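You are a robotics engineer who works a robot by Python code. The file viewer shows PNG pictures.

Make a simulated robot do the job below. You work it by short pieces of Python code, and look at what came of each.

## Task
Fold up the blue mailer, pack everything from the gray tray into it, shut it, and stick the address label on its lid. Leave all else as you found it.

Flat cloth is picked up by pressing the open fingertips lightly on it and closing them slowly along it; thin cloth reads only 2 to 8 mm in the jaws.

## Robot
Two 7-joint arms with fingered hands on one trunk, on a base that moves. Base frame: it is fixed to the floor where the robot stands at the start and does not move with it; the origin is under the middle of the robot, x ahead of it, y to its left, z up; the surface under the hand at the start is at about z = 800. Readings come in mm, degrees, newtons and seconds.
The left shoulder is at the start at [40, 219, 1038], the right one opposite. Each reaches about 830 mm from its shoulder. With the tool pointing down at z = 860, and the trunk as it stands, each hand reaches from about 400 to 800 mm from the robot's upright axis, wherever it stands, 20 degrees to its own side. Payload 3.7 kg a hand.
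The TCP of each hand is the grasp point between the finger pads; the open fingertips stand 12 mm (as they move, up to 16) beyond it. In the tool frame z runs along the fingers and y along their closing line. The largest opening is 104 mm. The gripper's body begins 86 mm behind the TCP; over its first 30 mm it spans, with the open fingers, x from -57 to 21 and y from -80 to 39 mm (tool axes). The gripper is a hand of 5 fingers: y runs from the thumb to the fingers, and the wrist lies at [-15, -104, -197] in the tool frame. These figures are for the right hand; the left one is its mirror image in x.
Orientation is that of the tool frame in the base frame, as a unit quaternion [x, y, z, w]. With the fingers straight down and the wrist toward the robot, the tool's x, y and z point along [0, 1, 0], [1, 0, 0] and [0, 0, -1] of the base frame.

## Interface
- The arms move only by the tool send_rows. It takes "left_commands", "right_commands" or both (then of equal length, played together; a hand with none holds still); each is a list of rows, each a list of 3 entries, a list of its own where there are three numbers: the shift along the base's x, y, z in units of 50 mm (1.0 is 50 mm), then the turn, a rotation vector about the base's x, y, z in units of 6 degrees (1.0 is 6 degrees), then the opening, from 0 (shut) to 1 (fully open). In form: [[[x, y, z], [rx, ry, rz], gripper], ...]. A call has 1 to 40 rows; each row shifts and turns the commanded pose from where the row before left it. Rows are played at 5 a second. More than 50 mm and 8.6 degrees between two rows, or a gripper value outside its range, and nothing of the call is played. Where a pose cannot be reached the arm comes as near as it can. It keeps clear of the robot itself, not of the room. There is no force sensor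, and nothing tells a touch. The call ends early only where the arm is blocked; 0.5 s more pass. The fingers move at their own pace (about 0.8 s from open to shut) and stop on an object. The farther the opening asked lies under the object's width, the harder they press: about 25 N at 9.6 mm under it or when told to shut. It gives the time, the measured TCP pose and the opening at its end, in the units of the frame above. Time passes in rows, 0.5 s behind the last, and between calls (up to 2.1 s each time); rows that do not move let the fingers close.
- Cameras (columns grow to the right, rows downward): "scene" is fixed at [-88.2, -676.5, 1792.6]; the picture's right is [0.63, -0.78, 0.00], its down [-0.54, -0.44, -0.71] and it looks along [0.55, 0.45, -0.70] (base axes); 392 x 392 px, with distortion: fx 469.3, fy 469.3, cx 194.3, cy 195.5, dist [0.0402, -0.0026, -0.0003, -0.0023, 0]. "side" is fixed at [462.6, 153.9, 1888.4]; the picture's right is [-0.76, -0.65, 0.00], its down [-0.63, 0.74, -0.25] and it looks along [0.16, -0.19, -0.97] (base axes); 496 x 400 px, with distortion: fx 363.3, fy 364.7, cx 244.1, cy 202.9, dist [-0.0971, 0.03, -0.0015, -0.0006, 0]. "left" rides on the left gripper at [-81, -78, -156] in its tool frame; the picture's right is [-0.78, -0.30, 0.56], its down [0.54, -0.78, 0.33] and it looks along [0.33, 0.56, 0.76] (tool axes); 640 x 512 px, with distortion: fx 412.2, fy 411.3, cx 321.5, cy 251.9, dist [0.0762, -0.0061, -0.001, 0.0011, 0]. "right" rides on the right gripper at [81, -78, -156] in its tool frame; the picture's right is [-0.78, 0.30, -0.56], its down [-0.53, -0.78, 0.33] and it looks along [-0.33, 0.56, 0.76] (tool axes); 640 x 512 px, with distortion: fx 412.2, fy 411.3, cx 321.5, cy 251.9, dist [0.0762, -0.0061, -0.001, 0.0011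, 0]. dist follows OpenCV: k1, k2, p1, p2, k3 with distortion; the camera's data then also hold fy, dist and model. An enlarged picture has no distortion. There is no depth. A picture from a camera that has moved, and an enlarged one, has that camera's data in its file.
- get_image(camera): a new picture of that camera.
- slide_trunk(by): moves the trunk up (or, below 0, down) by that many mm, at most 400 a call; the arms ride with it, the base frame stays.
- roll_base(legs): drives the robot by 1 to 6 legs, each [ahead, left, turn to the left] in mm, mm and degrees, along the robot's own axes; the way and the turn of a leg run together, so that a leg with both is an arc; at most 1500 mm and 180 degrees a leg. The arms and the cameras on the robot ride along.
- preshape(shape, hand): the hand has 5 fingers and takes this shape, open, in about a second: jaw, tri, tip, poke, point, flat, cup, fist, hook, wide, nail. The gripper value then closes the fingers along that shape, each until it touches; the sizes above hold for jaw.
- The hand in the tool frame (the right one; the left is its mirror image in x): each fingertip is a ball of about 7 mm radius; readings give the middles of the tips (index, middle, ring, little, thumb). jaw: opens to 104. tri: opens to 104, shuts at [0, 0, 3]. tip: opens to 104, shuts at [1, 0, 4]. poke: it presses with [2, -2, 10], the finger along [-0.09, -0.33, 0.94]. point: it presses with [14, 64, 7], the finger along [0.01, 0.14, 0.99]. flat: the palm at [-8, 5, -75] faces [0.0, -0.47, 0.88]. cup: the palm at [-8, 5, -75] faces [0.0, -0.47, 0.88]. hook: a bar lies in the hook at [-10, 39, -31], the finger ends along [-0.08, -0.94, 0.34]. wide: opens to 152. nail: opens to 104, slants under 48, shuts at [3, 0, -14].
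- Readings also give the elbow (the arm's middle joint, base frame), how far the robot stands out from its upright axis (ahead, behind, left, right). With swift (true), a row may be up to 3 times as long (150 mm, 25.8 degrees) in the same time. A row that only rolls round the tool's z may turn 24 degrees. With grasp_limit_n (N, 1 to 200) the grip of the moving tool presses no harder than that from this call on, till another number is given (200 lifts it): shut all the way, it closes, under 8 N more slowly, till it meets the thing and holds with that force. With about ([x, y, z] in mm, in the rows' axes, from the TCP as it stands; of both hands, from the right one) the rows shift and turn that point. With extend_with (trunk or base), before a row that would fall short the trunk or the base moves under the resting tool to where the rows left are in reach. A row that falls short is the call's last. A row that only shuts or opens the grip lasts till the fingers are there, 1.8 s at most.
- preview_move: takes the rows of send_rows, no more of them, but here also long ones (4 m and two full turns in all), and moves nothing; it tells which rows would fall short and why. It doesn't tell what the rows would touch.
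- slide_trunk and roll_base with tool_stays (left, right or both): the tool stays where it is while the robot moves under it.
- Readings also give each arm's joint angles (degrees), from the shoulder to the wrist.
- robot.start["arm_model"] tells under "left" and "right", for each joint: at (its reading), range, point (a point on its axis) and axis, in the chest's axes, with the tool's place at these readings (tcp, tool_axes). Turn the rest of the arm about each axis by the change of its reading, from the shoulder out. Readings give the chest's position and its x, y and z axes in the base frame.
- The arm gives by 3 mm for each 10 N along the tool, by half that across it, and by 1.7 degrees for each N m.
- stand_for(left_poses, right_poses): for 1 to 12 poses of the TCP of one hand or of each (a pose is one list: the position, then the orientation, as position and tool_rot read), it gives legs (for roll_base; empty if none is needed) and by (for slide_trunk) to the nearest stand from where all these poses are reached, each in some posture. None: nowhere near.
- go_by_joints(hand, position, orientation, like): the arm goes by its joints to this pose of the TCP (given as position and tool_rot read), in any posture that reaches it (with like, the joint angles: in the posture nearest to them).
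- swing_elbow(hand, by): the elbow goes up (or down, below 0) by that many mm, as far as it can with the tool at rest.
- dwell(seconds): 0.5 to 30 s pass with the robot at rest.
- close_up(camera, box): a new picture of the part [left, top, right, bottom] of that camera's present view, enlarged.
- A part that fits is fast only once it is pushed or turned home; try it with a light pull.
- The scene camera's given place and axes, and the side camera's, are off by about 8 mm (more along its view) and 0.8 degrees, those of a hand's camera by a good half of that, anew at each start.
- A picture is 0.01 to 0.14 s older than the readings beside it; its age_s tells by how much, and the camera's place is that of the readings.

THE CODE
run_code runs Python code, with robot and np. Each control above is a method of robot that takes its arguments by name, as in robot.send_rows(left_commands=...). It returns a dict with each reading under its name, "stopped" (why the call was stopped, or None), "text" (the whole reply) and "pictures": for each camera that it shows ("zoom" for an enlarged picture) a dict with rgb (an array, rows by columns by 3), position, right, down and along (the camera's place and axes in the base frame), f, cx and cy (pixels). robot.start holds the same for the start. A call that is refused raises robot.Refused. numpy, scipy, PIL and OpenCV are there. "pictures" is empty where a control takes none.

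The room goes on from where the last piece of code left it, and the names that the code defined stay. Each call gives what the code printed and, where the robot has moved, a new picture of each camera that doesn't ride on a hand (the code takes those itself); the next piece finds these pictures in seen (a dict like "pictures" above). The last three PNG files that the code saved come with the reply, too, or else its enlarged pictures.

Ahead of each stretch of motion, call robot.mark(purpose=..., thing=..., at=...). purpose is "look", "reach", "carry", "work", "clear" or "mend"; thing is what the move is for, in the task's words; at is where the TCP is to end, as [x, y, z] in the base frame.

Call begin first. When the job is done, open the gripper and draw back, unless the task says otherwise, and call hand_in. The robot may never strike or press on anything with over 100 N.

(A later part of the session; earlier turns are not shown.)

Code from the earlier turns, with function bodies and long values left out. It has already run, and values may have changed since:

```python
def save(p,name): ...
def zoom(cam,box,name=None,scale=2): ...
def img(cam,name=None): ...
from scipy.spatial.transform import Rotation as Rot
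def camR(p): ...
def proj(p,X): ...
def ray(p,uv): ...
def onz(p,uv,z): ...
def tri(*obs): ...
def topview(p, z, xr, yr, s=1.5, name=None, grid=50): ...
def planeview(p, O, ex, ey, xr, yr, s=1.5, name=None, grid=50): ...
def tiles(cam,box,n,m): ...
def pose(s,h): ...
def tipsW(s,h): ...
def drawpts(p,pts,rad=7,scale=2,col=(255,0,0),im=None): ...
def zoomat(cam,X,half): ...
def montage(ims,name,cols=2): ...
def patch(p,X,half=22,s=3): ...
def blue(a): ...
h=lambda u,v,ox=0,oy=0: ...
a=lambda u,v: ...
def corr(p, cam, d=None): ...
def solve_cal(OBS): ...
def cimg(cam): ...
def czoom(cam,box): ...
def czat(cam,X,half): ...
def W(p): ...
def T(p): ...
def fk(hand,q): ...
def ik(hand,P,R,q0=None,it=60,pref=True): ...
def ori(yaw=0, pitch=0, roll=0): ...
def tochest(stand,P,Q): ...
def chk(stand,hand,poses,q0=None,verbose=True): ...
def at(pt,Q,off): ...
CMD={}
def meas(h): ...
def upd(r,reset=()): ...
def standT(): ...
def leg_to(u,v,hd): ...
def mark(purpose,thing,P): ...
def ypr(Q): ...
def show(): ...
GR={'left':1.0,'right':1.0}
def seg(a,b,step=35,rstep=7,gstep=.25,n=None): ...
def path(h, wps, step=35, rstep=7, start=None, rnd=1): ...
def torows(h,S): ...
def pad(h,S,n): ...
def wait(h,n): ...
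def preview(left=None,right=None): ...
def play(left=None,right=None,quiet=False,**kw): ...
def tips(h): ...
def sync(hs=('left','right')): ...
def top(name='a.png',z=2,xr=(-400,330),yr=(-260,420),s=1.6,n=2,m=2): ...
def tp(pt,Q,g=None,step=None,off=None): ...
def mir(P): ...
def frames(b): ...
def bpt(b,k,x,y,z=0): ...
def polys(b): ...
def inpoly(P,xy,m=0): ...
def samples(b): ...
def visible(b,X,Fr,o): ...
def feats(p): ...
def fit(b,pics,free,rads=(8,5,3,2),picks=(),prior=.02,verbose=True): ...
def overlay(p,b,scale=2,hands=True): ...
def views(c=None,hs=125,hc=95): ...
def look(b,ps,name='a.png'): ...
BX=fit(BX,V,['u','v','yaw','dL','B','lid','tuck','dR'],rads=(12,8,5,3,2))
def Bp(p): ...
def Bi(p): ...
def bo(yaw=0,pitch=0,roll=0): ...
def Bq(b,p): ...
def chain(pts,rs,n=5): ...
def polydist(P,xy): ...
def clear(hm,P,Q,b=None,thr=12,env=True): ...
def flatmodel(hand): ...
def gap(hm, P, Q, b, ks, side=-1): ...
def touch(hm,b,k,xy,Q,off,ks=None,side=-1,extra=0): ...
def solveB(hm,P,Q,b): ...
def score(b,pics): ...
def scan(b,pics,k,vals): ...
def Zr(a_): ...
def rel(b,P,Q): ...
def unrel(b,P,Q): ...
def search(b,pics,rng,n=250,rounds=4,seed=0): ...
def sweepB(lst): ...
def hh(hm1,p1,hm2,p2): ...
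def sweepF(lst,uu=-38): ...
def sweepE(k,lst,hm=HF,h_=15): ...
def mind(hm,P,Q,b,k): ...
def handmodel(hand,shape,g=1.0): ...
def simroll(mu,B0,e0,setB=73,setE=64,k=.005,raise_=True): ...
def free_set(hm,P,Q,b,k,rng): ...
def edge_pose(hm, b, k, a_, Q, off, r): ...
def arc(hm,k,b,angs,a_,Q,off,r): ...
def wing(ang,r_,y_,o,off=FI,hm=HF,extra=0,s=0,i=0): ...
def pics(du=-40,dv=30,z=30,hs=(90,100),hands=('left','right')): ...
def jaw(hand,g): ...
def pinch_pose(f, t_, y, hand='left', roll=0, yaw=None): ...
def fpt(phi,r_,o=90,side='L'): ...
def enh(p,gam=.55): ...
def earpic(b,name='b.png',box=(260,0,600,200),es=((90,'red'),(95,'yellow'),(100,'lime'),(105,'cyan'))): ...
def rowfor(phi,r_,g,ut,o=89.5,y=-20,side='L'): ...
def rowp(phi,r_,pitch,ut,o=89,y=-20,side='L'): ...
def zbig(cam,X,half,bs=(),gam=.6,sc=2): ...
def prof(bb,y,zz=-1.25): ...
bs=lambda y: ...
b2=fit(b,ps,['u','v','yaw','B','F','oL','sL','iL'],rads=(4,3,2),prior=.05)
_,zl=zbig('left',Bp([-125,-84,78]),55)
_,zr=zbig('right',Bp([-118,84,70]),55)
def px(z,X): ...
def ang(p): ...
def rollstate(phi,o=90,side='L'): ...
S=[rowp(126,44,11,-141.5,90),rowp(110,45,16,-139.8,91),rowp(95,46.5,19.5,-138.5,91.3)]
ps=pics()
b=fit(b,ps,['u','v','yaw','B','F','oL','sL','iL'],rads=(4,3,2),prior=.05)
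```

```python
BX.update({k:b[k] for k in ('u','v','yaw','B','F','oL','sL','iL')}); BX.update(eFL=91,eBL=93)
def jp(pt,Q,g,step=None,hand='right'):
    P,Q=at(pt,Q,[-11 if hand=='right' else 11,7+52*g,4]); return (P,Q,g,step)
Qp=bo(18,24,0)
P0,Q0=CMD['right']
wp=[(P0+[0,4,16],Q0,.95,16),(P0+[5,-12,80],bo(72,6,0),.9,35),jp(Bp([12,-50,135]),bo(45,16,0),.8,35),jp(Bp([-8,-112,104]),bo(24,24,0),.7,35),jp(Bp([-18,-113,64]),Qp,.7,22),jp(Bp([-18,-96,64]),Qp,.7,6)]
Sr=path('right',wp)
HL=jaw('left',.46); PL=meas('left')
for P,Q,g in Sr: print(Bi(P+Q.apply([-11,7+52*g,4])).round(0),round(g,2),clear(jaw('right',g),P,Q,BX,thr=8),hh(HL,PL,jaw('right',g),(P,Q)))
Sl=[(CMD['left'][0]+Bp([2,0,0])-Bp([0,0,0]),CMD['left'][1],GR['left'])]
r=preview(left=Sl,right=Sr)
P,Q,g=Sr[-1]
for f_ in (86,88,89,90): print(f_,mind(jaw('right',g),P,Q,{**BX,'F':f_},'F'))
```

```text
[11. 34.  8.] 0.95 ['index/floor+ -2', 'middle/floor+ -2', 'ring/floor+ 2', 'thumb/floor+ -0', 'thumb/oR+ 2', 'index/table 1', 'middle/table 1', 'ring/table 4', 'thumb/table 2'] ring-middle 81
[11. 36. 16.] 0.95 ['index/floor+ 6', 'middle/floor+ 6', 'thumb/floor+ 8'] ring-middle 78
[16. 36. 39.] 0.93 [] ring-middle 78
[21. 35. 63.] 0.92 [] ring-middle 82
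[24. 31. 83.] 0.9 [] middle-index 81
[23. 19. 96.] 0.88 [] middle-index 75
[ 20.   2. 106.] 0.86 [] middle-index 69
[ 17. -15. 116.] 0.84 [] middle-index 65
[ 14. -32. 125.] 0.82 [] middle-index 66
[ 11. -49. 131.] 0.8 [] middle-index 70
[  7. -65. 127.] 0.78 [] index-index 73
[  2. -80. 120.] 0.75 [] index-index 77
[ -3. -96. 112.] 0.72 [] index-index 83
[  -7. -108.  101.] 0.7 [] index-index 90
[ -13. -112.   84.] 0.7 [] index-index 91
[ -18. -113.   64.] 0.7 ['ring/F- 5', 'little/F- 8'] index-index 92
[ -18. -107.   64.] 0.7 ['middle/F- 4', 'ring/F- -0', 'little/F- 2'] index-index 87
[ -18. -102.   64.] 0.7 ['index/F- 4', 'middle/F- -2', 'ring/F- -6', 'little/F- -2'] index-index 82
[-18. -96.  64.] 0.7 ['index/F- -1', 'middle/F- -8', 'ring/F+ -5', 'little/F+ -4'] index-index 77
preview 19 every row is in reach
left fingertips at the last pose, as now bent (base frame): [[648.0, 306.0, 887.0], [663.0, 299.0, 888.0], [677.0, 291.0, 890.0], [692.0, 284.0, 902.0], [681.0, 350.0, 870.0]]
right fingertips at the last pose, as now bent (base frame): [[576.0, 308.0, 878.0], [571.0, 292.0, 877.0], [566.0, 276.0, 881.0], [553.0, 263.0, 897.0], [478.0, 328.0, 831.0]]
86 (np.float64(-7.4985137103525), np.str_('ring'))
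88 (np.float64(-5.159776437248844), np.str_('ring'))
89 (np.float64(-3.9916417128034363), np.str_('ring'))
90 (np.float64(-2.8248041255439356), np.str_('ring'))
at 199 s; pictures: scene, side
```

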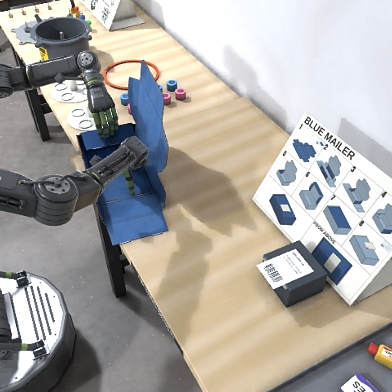

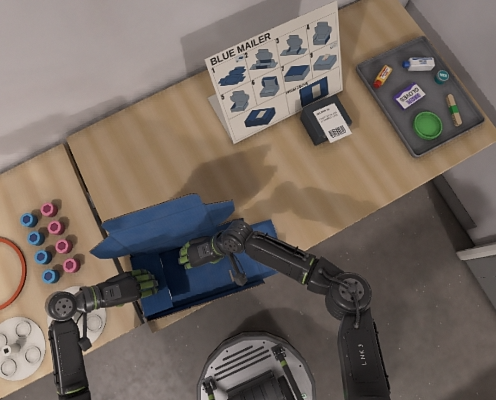

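```python
wp=wp[:3]+[jp(Bp([-8,-117,104]),bo(24,24,0),.7,35),jp(Bp([-18,-117,64]),Qp,.7,22),jp(Bp([-18,-101,64]),Qp,.7,6)]
Sr=wait('right',1)+path('right',wp)
mark('work','front wall of the mailer',Sr[-1][0])
play(left=Sl,right=Sr)
ps=pics(); b=dict(BX); b.update(F=88)
b=search(b,ps,{'u':3,'v':3,'yaw':2,'F':3},n=60,rounds=3)
b=fit(b,ps,['u','v','yaw','B','F','oL','sL','iL'],rads=(4,3,2),prior=.05)
look(b,ps,'f1.png'); print([Bi(t).round(1) for t in tips('left')])
```

```text
left P [-126.   -49.1   81.2] ypr [-1.007e+02  1.780e+01  1.000e-01] w 46.2 jaw dev [-0.3 -0.7  0.6] 1.6deg q [50, 23, -34, 61, 94, -88, -78]
right P [ -62.4 -183.3   57.7] ypr [ 6.6 26.  -0.1] w 70.4 jaw dev [-2.6  4.1  7.7] 2.1deg q [40, 19, -88, 119, -21, -89, 79]
stand [ -54.9 -586.4   -4.8  150.9] t 204.0
score 0.43
{'u': -5.1, 'v': -45.9, 'yaw': -9.8, 'B': 80.7, 'F': 88.8, 'oL': 86.3, 'sL': 45.8, 'iL': 56.8} med res 0.56
[array([-76.6, -26.7,  86.6]), array([-77.4,  -9.5,  87.6]), array([-79.2,   6.2,  90.4]), array([-81.9,  23. , 102.2]), array([-134.2,  -22.2,   70.8])]
at 204 s; pictures: scene, side, f1.png
```

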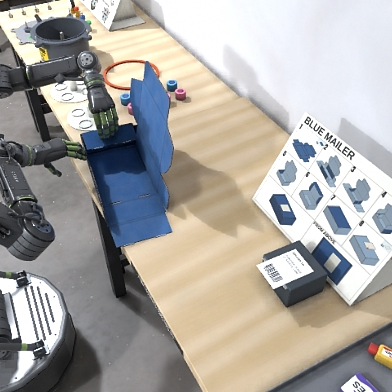

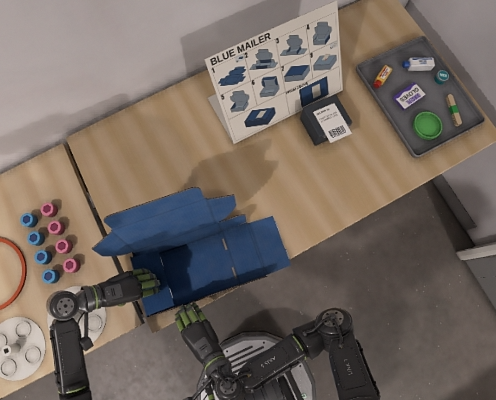

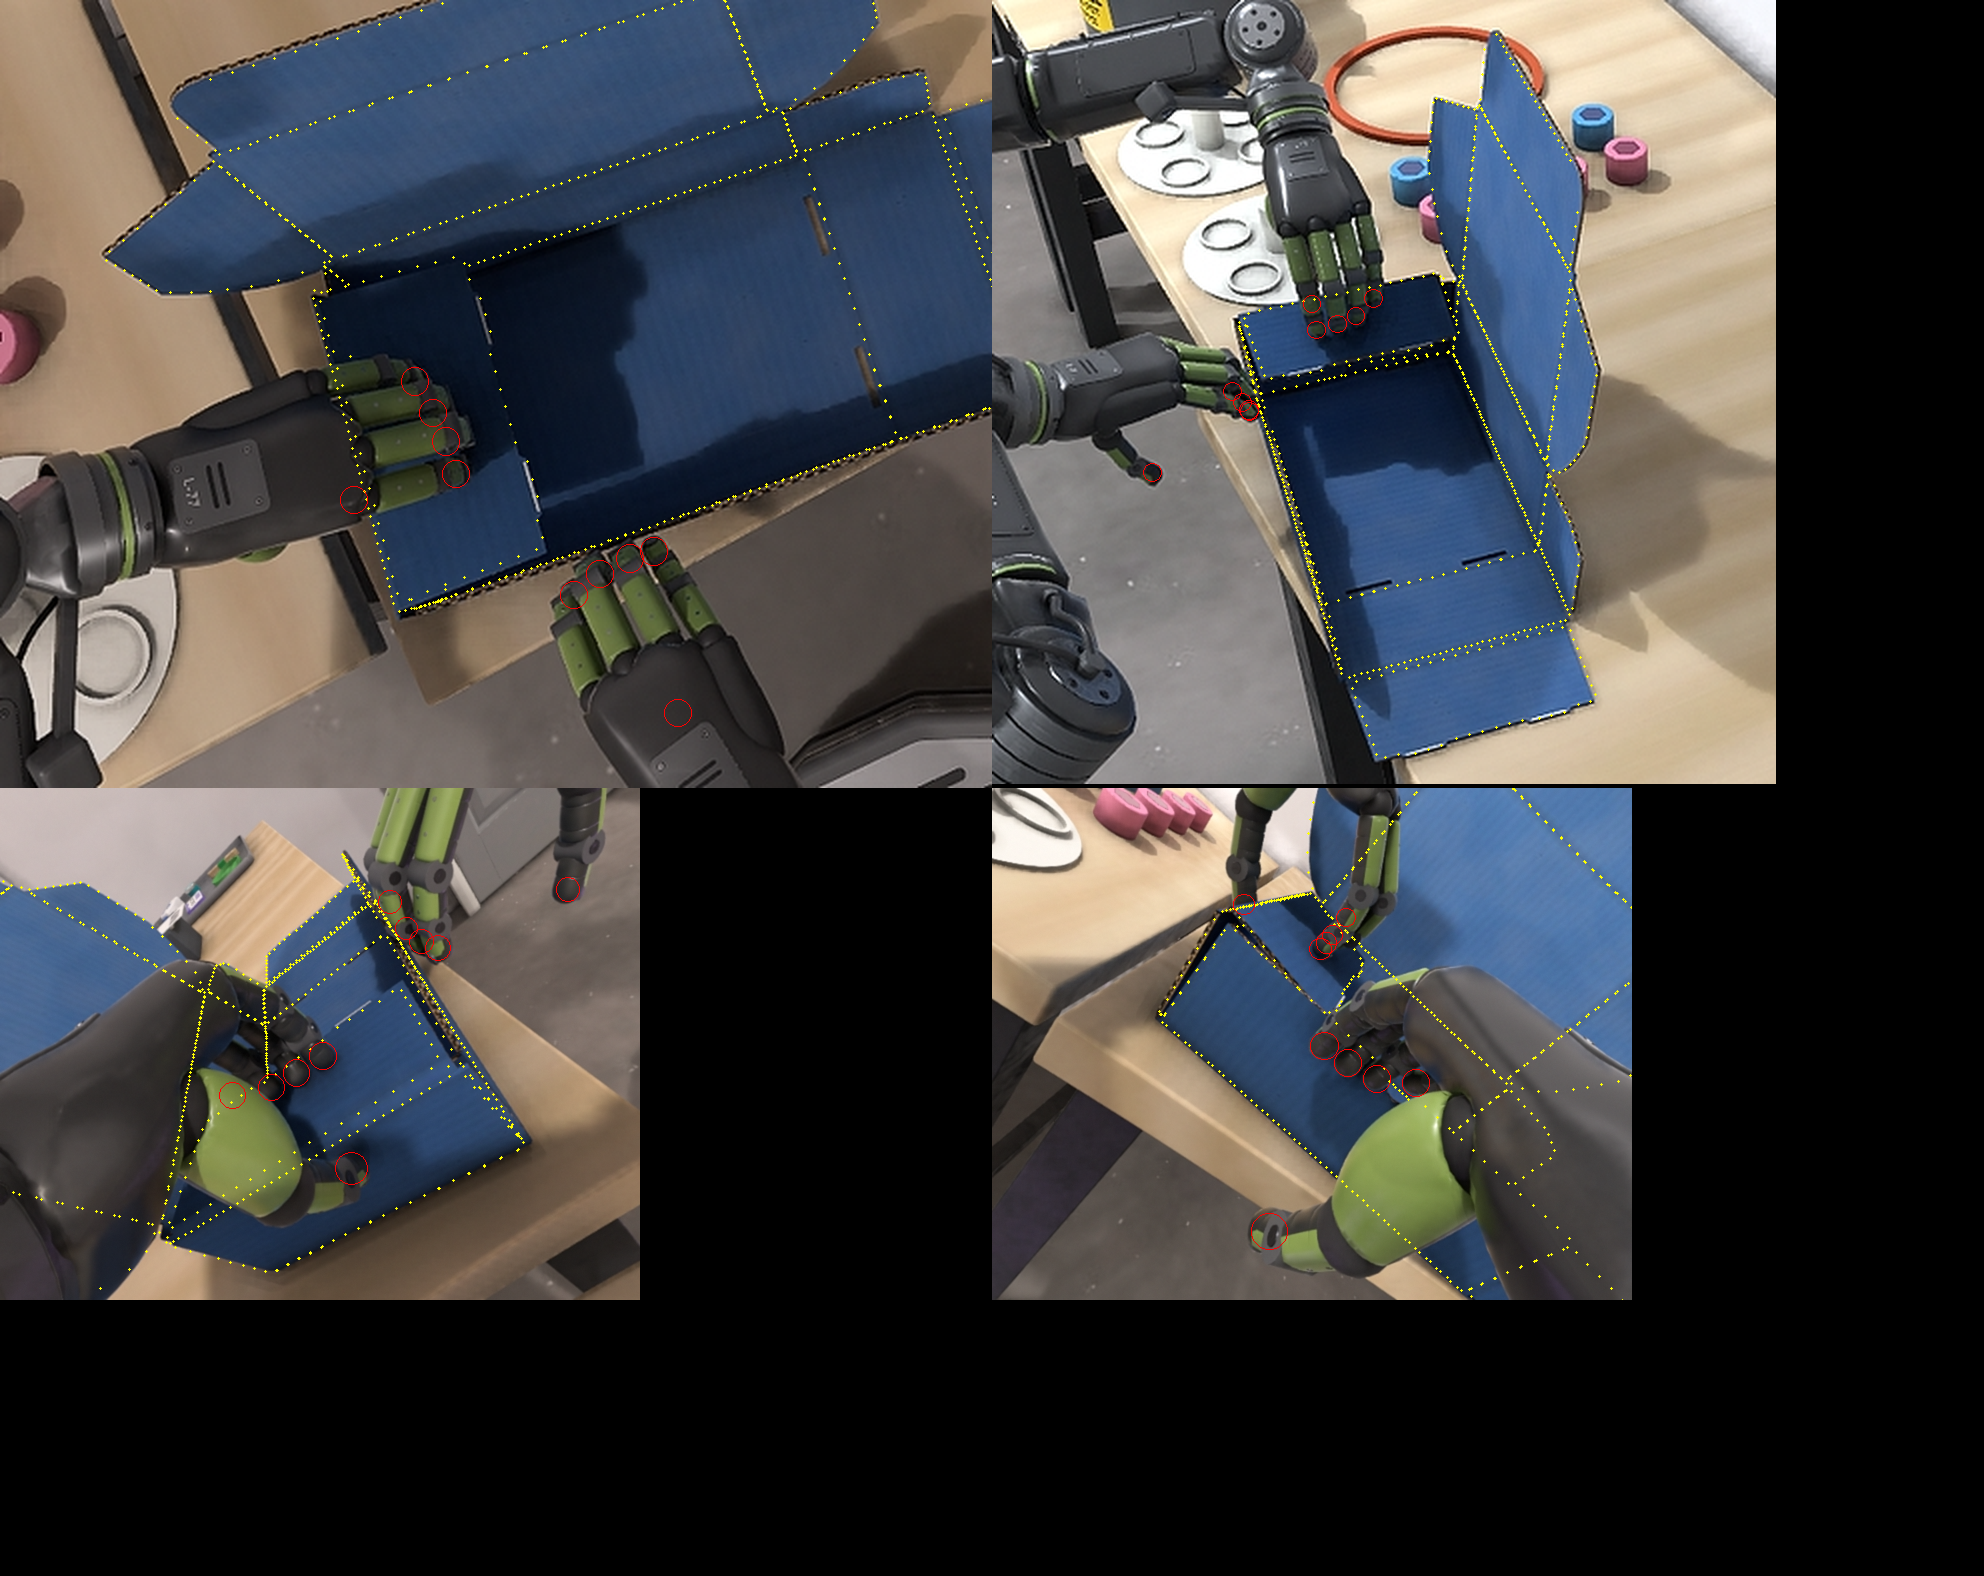

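```python
BX.update({k:b[k] for k in ('u','v','yaw','B','F','oL','sL','iL')})
CMD['right']=(CMD['right'][0],meas('right')[1]); CMD['left']=(CMD['left'][0],CMD['left'][1]*Rot.from_euler('x',0)); 
dq=meas('left')[1]*CMD['left'][1].inv(); print(np.degrees(dq.as_rotvec()).round(2))
CMD['left']=(CMD['left'][0],meas('left')[1]); sync()
tl=[Bi(t) for t in tips('left')]; print([t.round(1) for t in tl])
R,t=frames(BX)['iL']; print(((tips('left')[1]-t)@R).round(1))
g0=GR['left']; y0=tl[4][1]
def rowg(phi,r_,o,ut,g,y=y0):
    # keep the opening g; thumb at u=ut
    f=fpt(phi,r_,o); sep=15+104*g; du=abs(f[0]-ut); dz=np.sqrt(max(sep**2-du**2,0))
    P,Q,g2=pinch_pose(f,(ut,f[1]-dz),y); print(phi,f.round(1),'thumb z %.0f'%(f[1]-dz),ypr(Q)); return (P,Q,g)
S=[rowg(104,45,87.5,-143.5,g0),rowg(105,45,89.5,-140.8,g0),rowg(106,45,91.5,-138.2,g0)]
print([(s_[0]-CMD['left'][0]).round(1) for s_ in S])
```

```text
[0.36 1.51 0.29]
left sync [0.3 0.2 0.7]
right sync [-1.7  2.9  5.9]
[array([-88.3, -30.5,  86.6]), array([-88.7, -13.3,  87.6]), array([-90.2,   2.6,  90.4]), array([-92.4,  19.4, 102.2]), array([-145.8,  -24.7,   70.8])]
[-260.2  -13.3   -9.9]
104 [-84.9  83.1] thumb z 59 [-99.8  23.5  -0. ]
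105 [-82.1  80.5] thumb z 57 [-99.8  23.2   0. ]
106 [-79.4  77.9] thumb z 55 [-99.8  23.   -0. ]
[array([ 2.8, -2.6, -6.9]), array([ 5.5, -3. , -9.3]), array([  8.1,  -3.5, -11.8])]
at 204 s; pictures: scene, side
```

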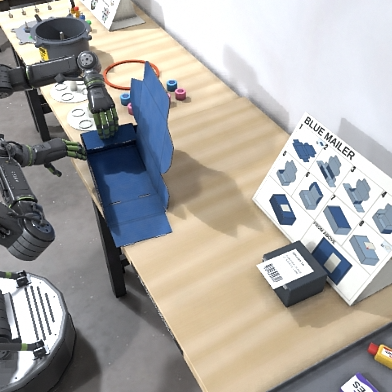

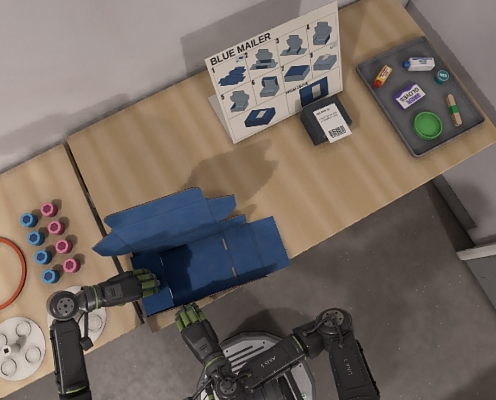

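```python
def dB(d): return Bp(d)-Bp([0,0,0])
P0,Q0=CMD['left']
S=[(P0+dB(d),Q0,g0) for d in ([1.5,0,-5],[5,0,-7],[8.5,0,-9])]
mark('work','left side wall of the mailer',S[-1][0])
play(left=S)
ps=pics(); b=dict(BX); b.update(oL=91,sL=53,iL=53)
b=fit(b,ps,['u','v','yaw','B','F','oL','sL','iL'],rads=(5,4,3,2),prior=.05)
look(b,ps,'f2.png'); print([Bi(t).round(1) for t in tips('left')])
```

```text
left P [-117.7  -50.3   72.2] ypr [-101.1   17.8    0. ] w 44.5 jaw dev [-0.6 -0.7 -0.1] 0.4deg q [49, 22, -34, 61, 93, -87, -78]
right P [ -62.8 -182.8   56.6] ypr [ 6.6 26.  -0.1] w 70.4 jaw dev [-1.3  1.6  0.6] 0.0deg q [40, 19, -88, 119, -21, -89, 79]
stand [ -54.9 -586.4   -4.8  150.9] t 205.1
{'u': -3.4, 'v': -46.8, 'yaw': -9.6, 'B': 81.2, 'F': 88.8, 'oL': 90.6, 'sL': 41.5, 'iL': 67.7} med res 0.51
[array([-79.9, -30.4,  77.6]), array([-80.3, -11.9,  78.1]), array([-81.7,   2.6,  81.4]), array([-83.8,  19.5,  93.2]), array([-137.2,  -22.1,   59.9])]
at 205 s; pictures: scene, side, f2.png
```

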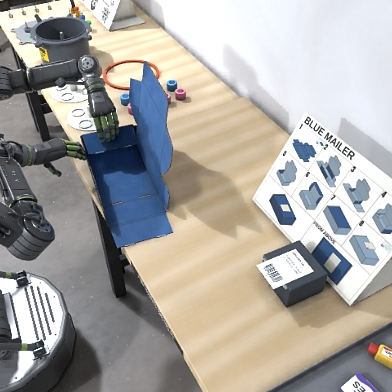

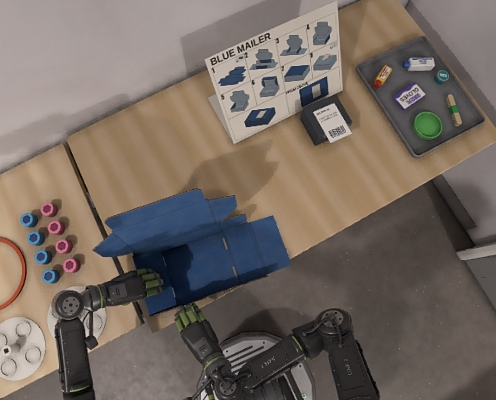

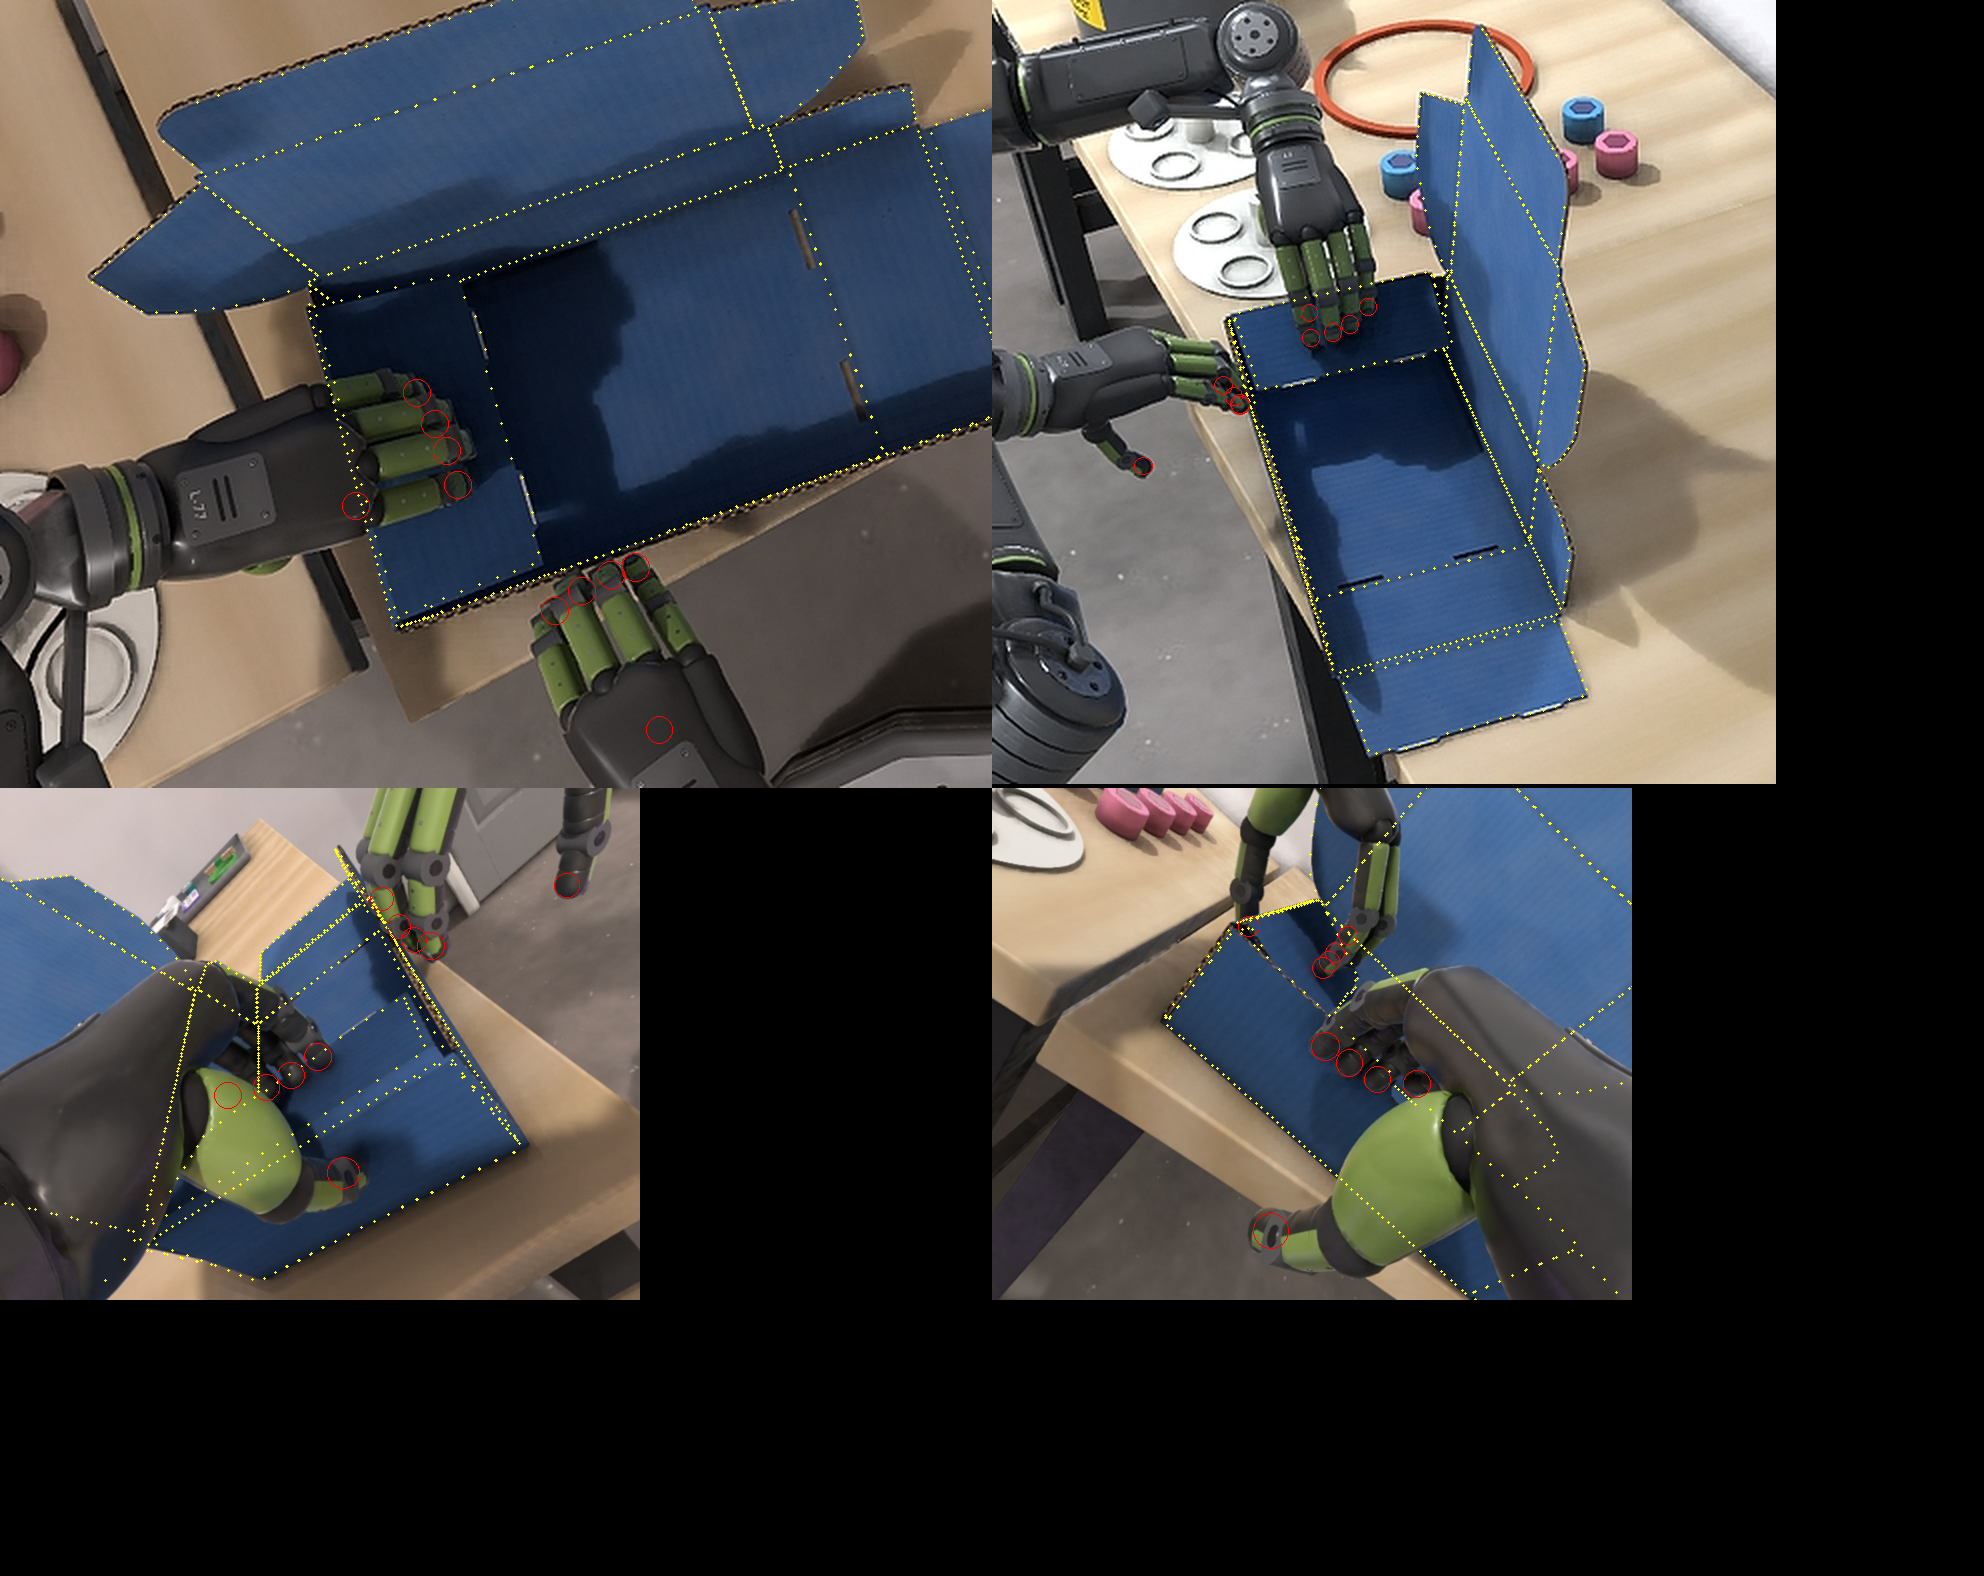

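```python
BX.update({k:b[k] for k in ('u','v','yaw','B','F','oL')}); BX.update(sL=54.5,iL=54.5)
f0=Bi(tips('right')[1]); print(f0)
Qh=bo(8,32,0)
wp=[jp(Bp(f0+[0,-8,2]),CMD['right'][1],.7,8),jp(Bp(f0+[8,-14,45]),Qp,.7,30),jp(Bp([10,-80,190]),Qh,.7,35)]
Sr=path('right',wp)
P0,Q0=CMD['left']; Sl=[(P0+dB([.25*(i+1),0,-.3*(i+1)]),Q0,g0) for i in range(len(Sr))]
r=preview(left=Sl,right=Sr)
if 'every row' in r['text']:
    mark('reach','lid of the mailer',Bp([20,115,290]))
    play(left=Sl,right=Sr)
    ps=pics(); b=dict(BX)
    b=scan(b,ps,'F',np.arange(80,92,.5))
    b=fit(b,ps,['u','v','yaw','B','F','oL','sL','iL'],rads=(3,2),prior=.05)
    look(b,ps,'f3.png')
```

```text
[ -36.96193826 -100.98478814   72.70601069]
preview 6 every row is in reach
left fingertips at the last pose, as now bent (base frame): [[643.0, 298.0, 876.0], [658.0, 289.0, 876.0], [672.0, 283.0, 880.0], [687.0, 276.0, 892.0], [678.0, 343.0, 859.0]]
right fingertips at the last pose, as now bent (base frame): [[560.0, 262.0, 990.0], [553.0, 246.0, 990.0], [544.0, 231.0, 994.0], [533.0, 221.0, 1006.0], [488.0, 285.0, 944.0]]
left P [-115.9  -50.2   70.2] ypr [-101.1   17.8    0. ] w 46.0 jaw dev [-0.3 -0.3 -0.3] 0.4deg q [49, 22, -34, 61, 93, -87, -78]
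right P [ -17.5 -166.7  170.7] ypr [-1.5 32.   0.1] w 70.4 jaw dev [ 1.4 -0.7  0.3] 0.1deg q [48, 19, -79, 132, -17, -106, 73]
stand [ -54.9 -586.4   -4.8  148.3] t 206.9
{'u': -2.8, 'v': -47.2, 'yaw': -9.3, 'B': 80.9, 'F': 85.5, 'oL': 91.2, 'sL': 47.6, 'iL': 61.8} med res 0.50
at 207 s; pictures: scene, side, f3.png
```

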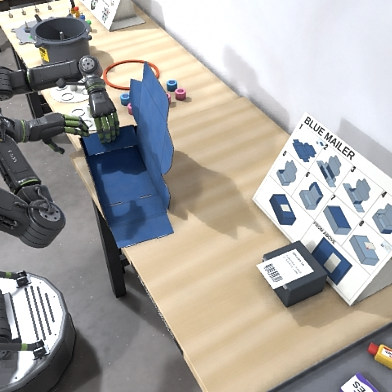

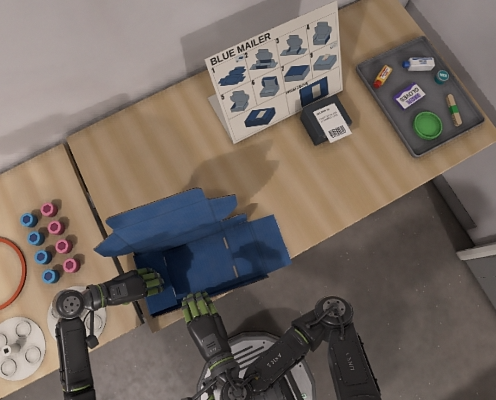

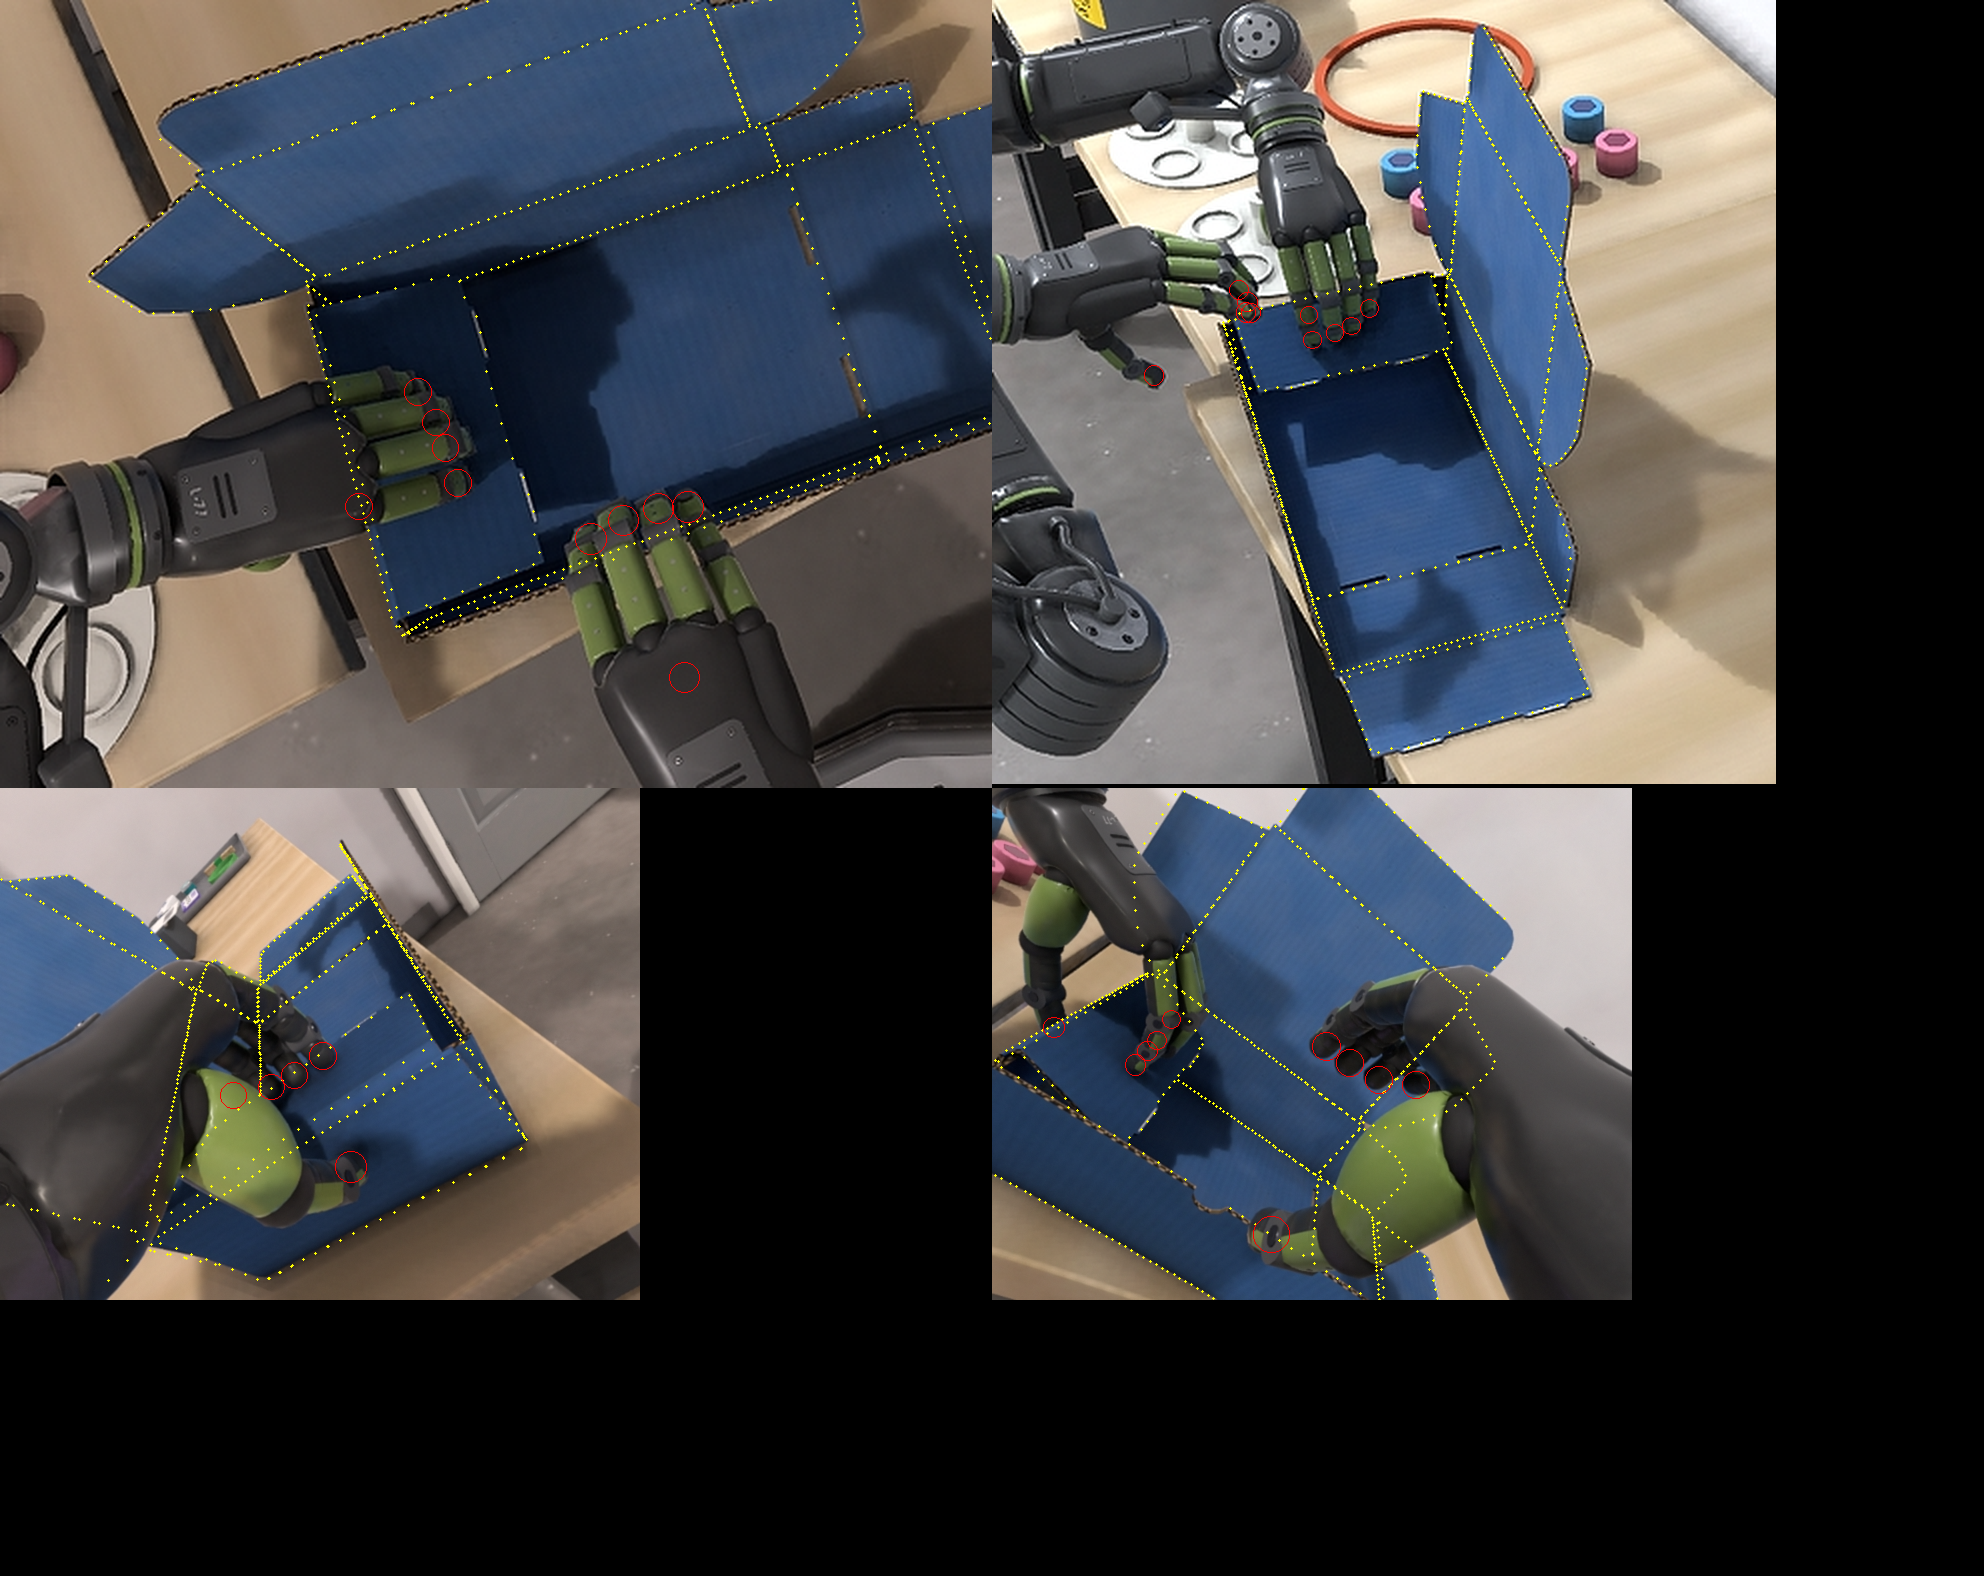

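```python
BX.update({k:b[k] for k in ('u','v','yaw','B','oL')})
ln=lambda f:[bpt({**b,'F':f},'F',-100,-164,-1.25),bpt({**b,'F':f},'F',-129,-164,-1.25),bpt({**b,'F':f},'F',-129,-120,-1.25)]
i1,_=zbig('left',Bp([-125,-84,78]),55,[(ln(f),c) for f,c in ((82.5,'red'),(85,'yellow'),(87.5,'lime'))]+[(prof(b,-82.5),'white')])
i2,_=zbig('right',Bp([-115,-84,72]),55,[(ln(f),c) for f,c in ((82.5,'red'),(85,'yellow'),(87.5,'lime'))]+[(prof(b,-82.5),'white')])
montage([i1,i2],'g1.png',2)
```

```text
at 207 s; pictures: none, as the robot has not moved
```

View /workdir/runs/start0/g1.png

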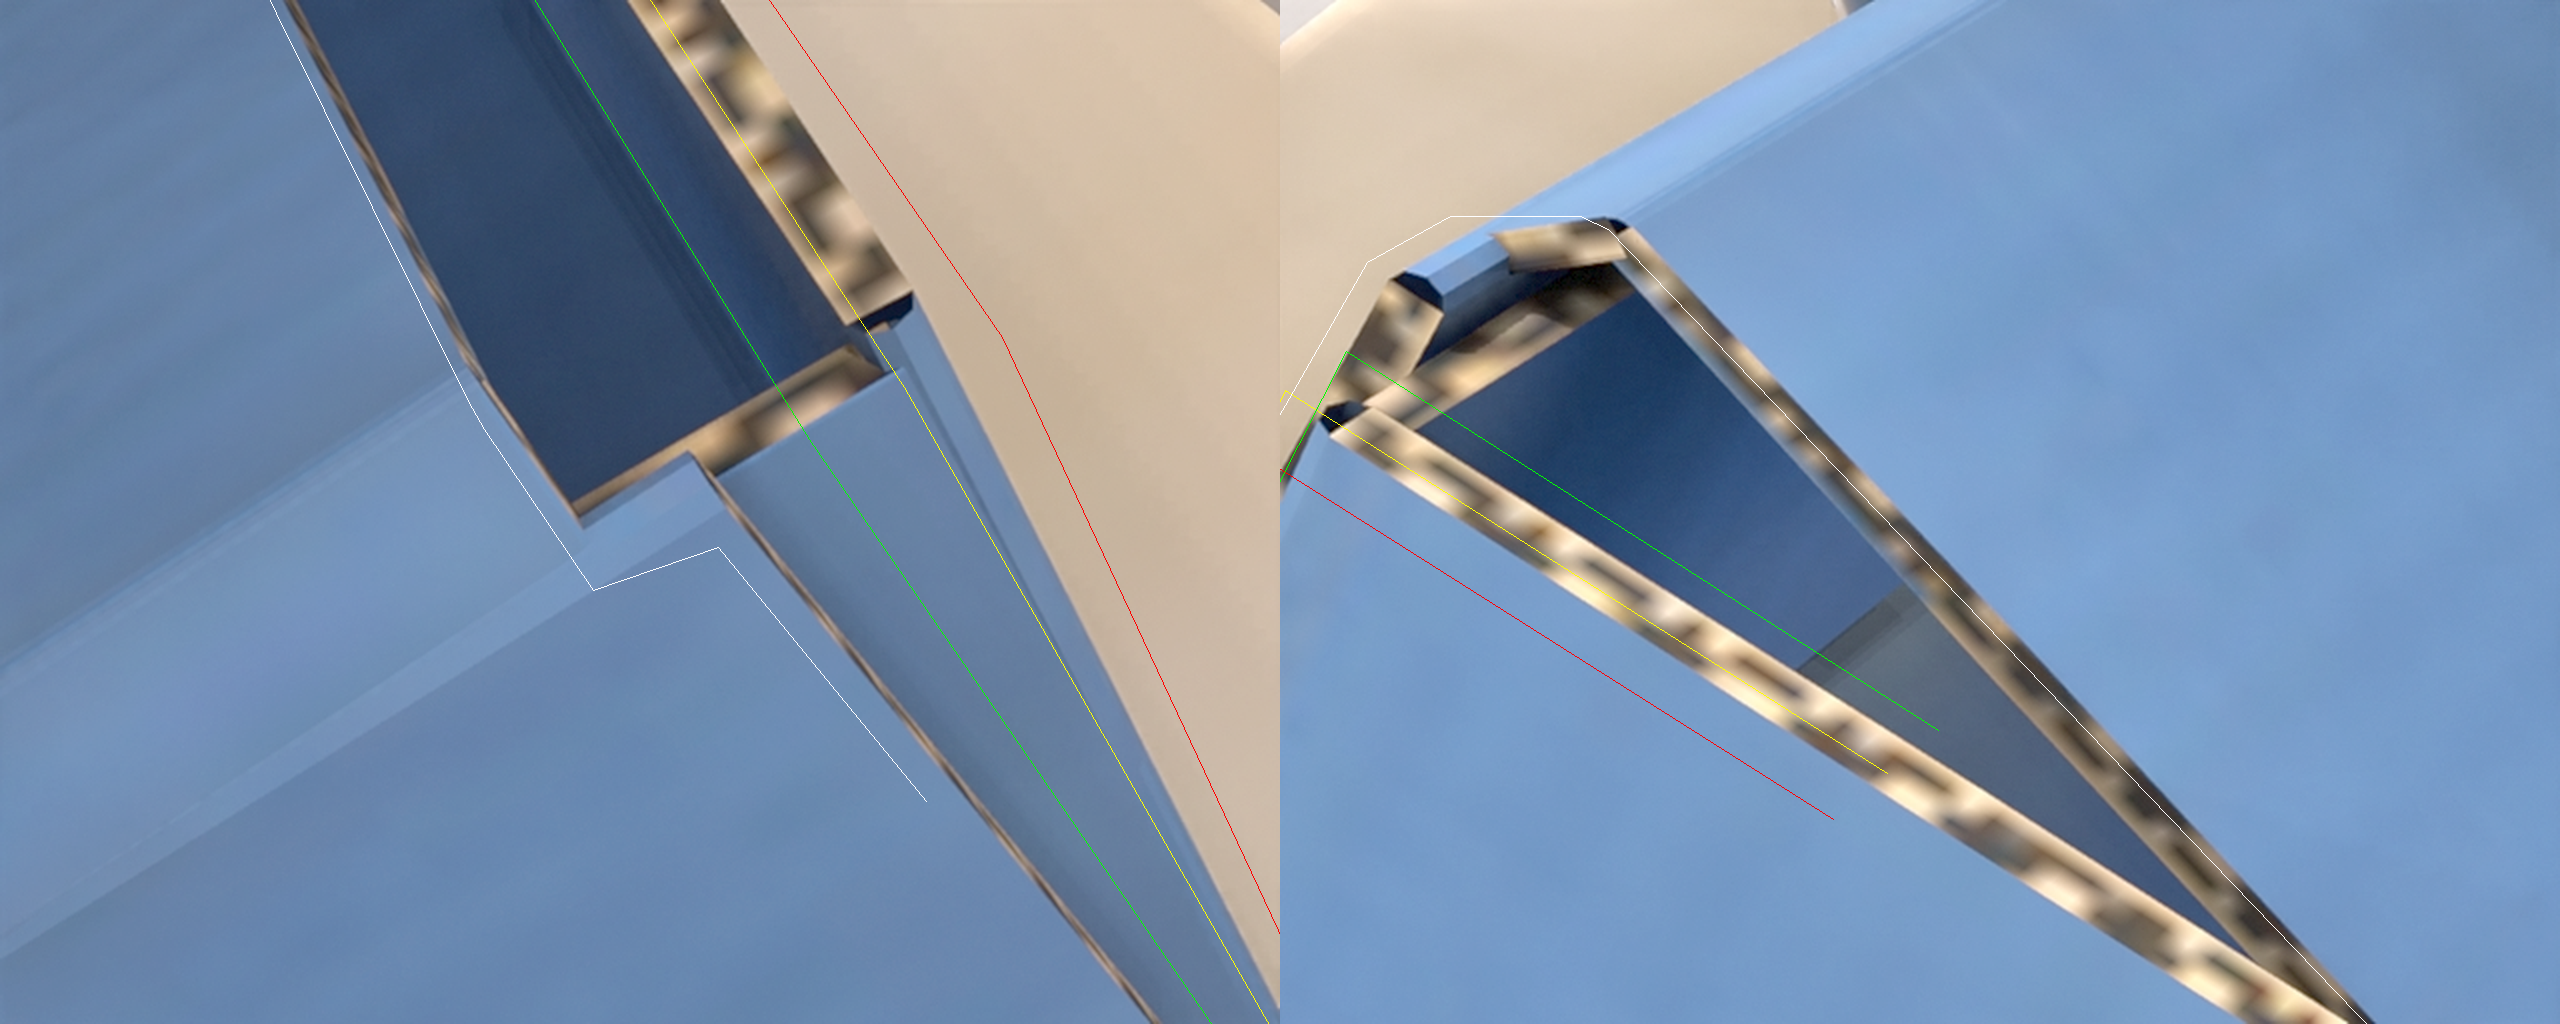

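```python
BX.update(F=85,sL=47,iL=62)
wp=[jp(Bp([20,40,330]),Qh,.7,45),jp(Bp([20,140,348]),Qh,.7,40),jp(Bp([20,160,328]),Qh,.7,25),jp(Bp([20,154,299]),Qh,.7,18),jp(Bp([20,140,299]),Qh,.7,14),jp(Bp([20,66,299]),Qh,.7,15)]
Sr=path('right',wp)
for P,Q,g in Sr[:-6]: print(Bi(P+Q.apply([-11,7+52*g,4])).round(0),clear(jaw('right',g),P,Q,BX,thr=10))
P0,Q0=CMD['left']; Sl=[(P0+dB([.08*(i+1),0,-.15*(i+1)]),Q0,g0) for i in range(len(Sr))]
r=preview(left=Sl,right=Sr)
if 'every row' in r['text']:
    mark('work','back wall of the mailer',Sr[-1][0])
    play(left=Sl,right=Sr)
    ps=pics(z=80); b=dict(BX); b.update(B=88,lid=10)
    b=search(b,ps,{'B':4,'lid':8,'tuck':5,'yaw':2,'v':4},n=100,rounds=3)
    b=fit(b,ps,['u','v','yaw','B','lid','tuck','dL','F','oL','sL','iL'],rads=(4,3,2),prior=.05)
    look(b,ps,'f4.png')
```

```text
[ 11. -56. 218.] []
[ 13. -32. 246.] []
[ 16.  -8. 274.] []
[ 18.  16. 302.] []
[ 19.  42. 324.] []
[ 20.  73. 336.] []
[ 20. 107. 342.] []
[ 20. 134. 344.] []
[ 20. 150. 338.] []
[ 20. 160. 328.] []
[ 20. 157. 314.] ['index/tuck- 5', 'middle/tuck- 10']
[ 20. 154. 299.] ['index/tuck- -6', 'middle/tuck- 3', 'ring/tuck- 2', 'little/tuck- 0']
preview 18 every row is in reach
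left fingertips at the last pose, as now bent (base frame): [[643.0, 296.0, 874.0], [658.0, 287.0, 874.0], [672.0, 281.0, 877.0], [687.0, 274.0, 889.0], [677.0, 341.0, 857.0]]
right fingertips at the last pose, as now bent (base frame): [[680.0, 178.0, 1099.0], [673.0, 162.0, 1099.0], [664.0, 147.0, 1103.0], [653.0, 137.0, 1114.0], [608.0, 201.0, 1053.0]]
left P [-114.9  -48.6   66.7] ypr [-1.011e+02  1.790e+01 -1.000e-01] w 45.6 jaw dev [-0.7  1.5 -1.1] 0.4deg q [49, 22, -34, 60, 93, -86, -79]
right P [ 16.9 -24.1 278.5] ypr [-1.6 31.9 -0. ] w 70.0 jaw dev [ 1.4 -0.1 -0.9] 0.1deg q [62, 19, -58, 112, 5, -90, 59]
stand [ -54.9 -586.4   -4.9  148.7] t 211.0
score 0.41
{'u': 0.4, 'v': -49.6, 'yaw': -10.5, 'B': 83.6, 'lid': 17.6, 'tuck': 0.5, 'dL': 13.9, 'F': 83.2, 'oL': 90.2, 'sL': 46.6, 'iL': 67.3} med res 0.50
at 211 s; pictures: scene, side, f4.png
```

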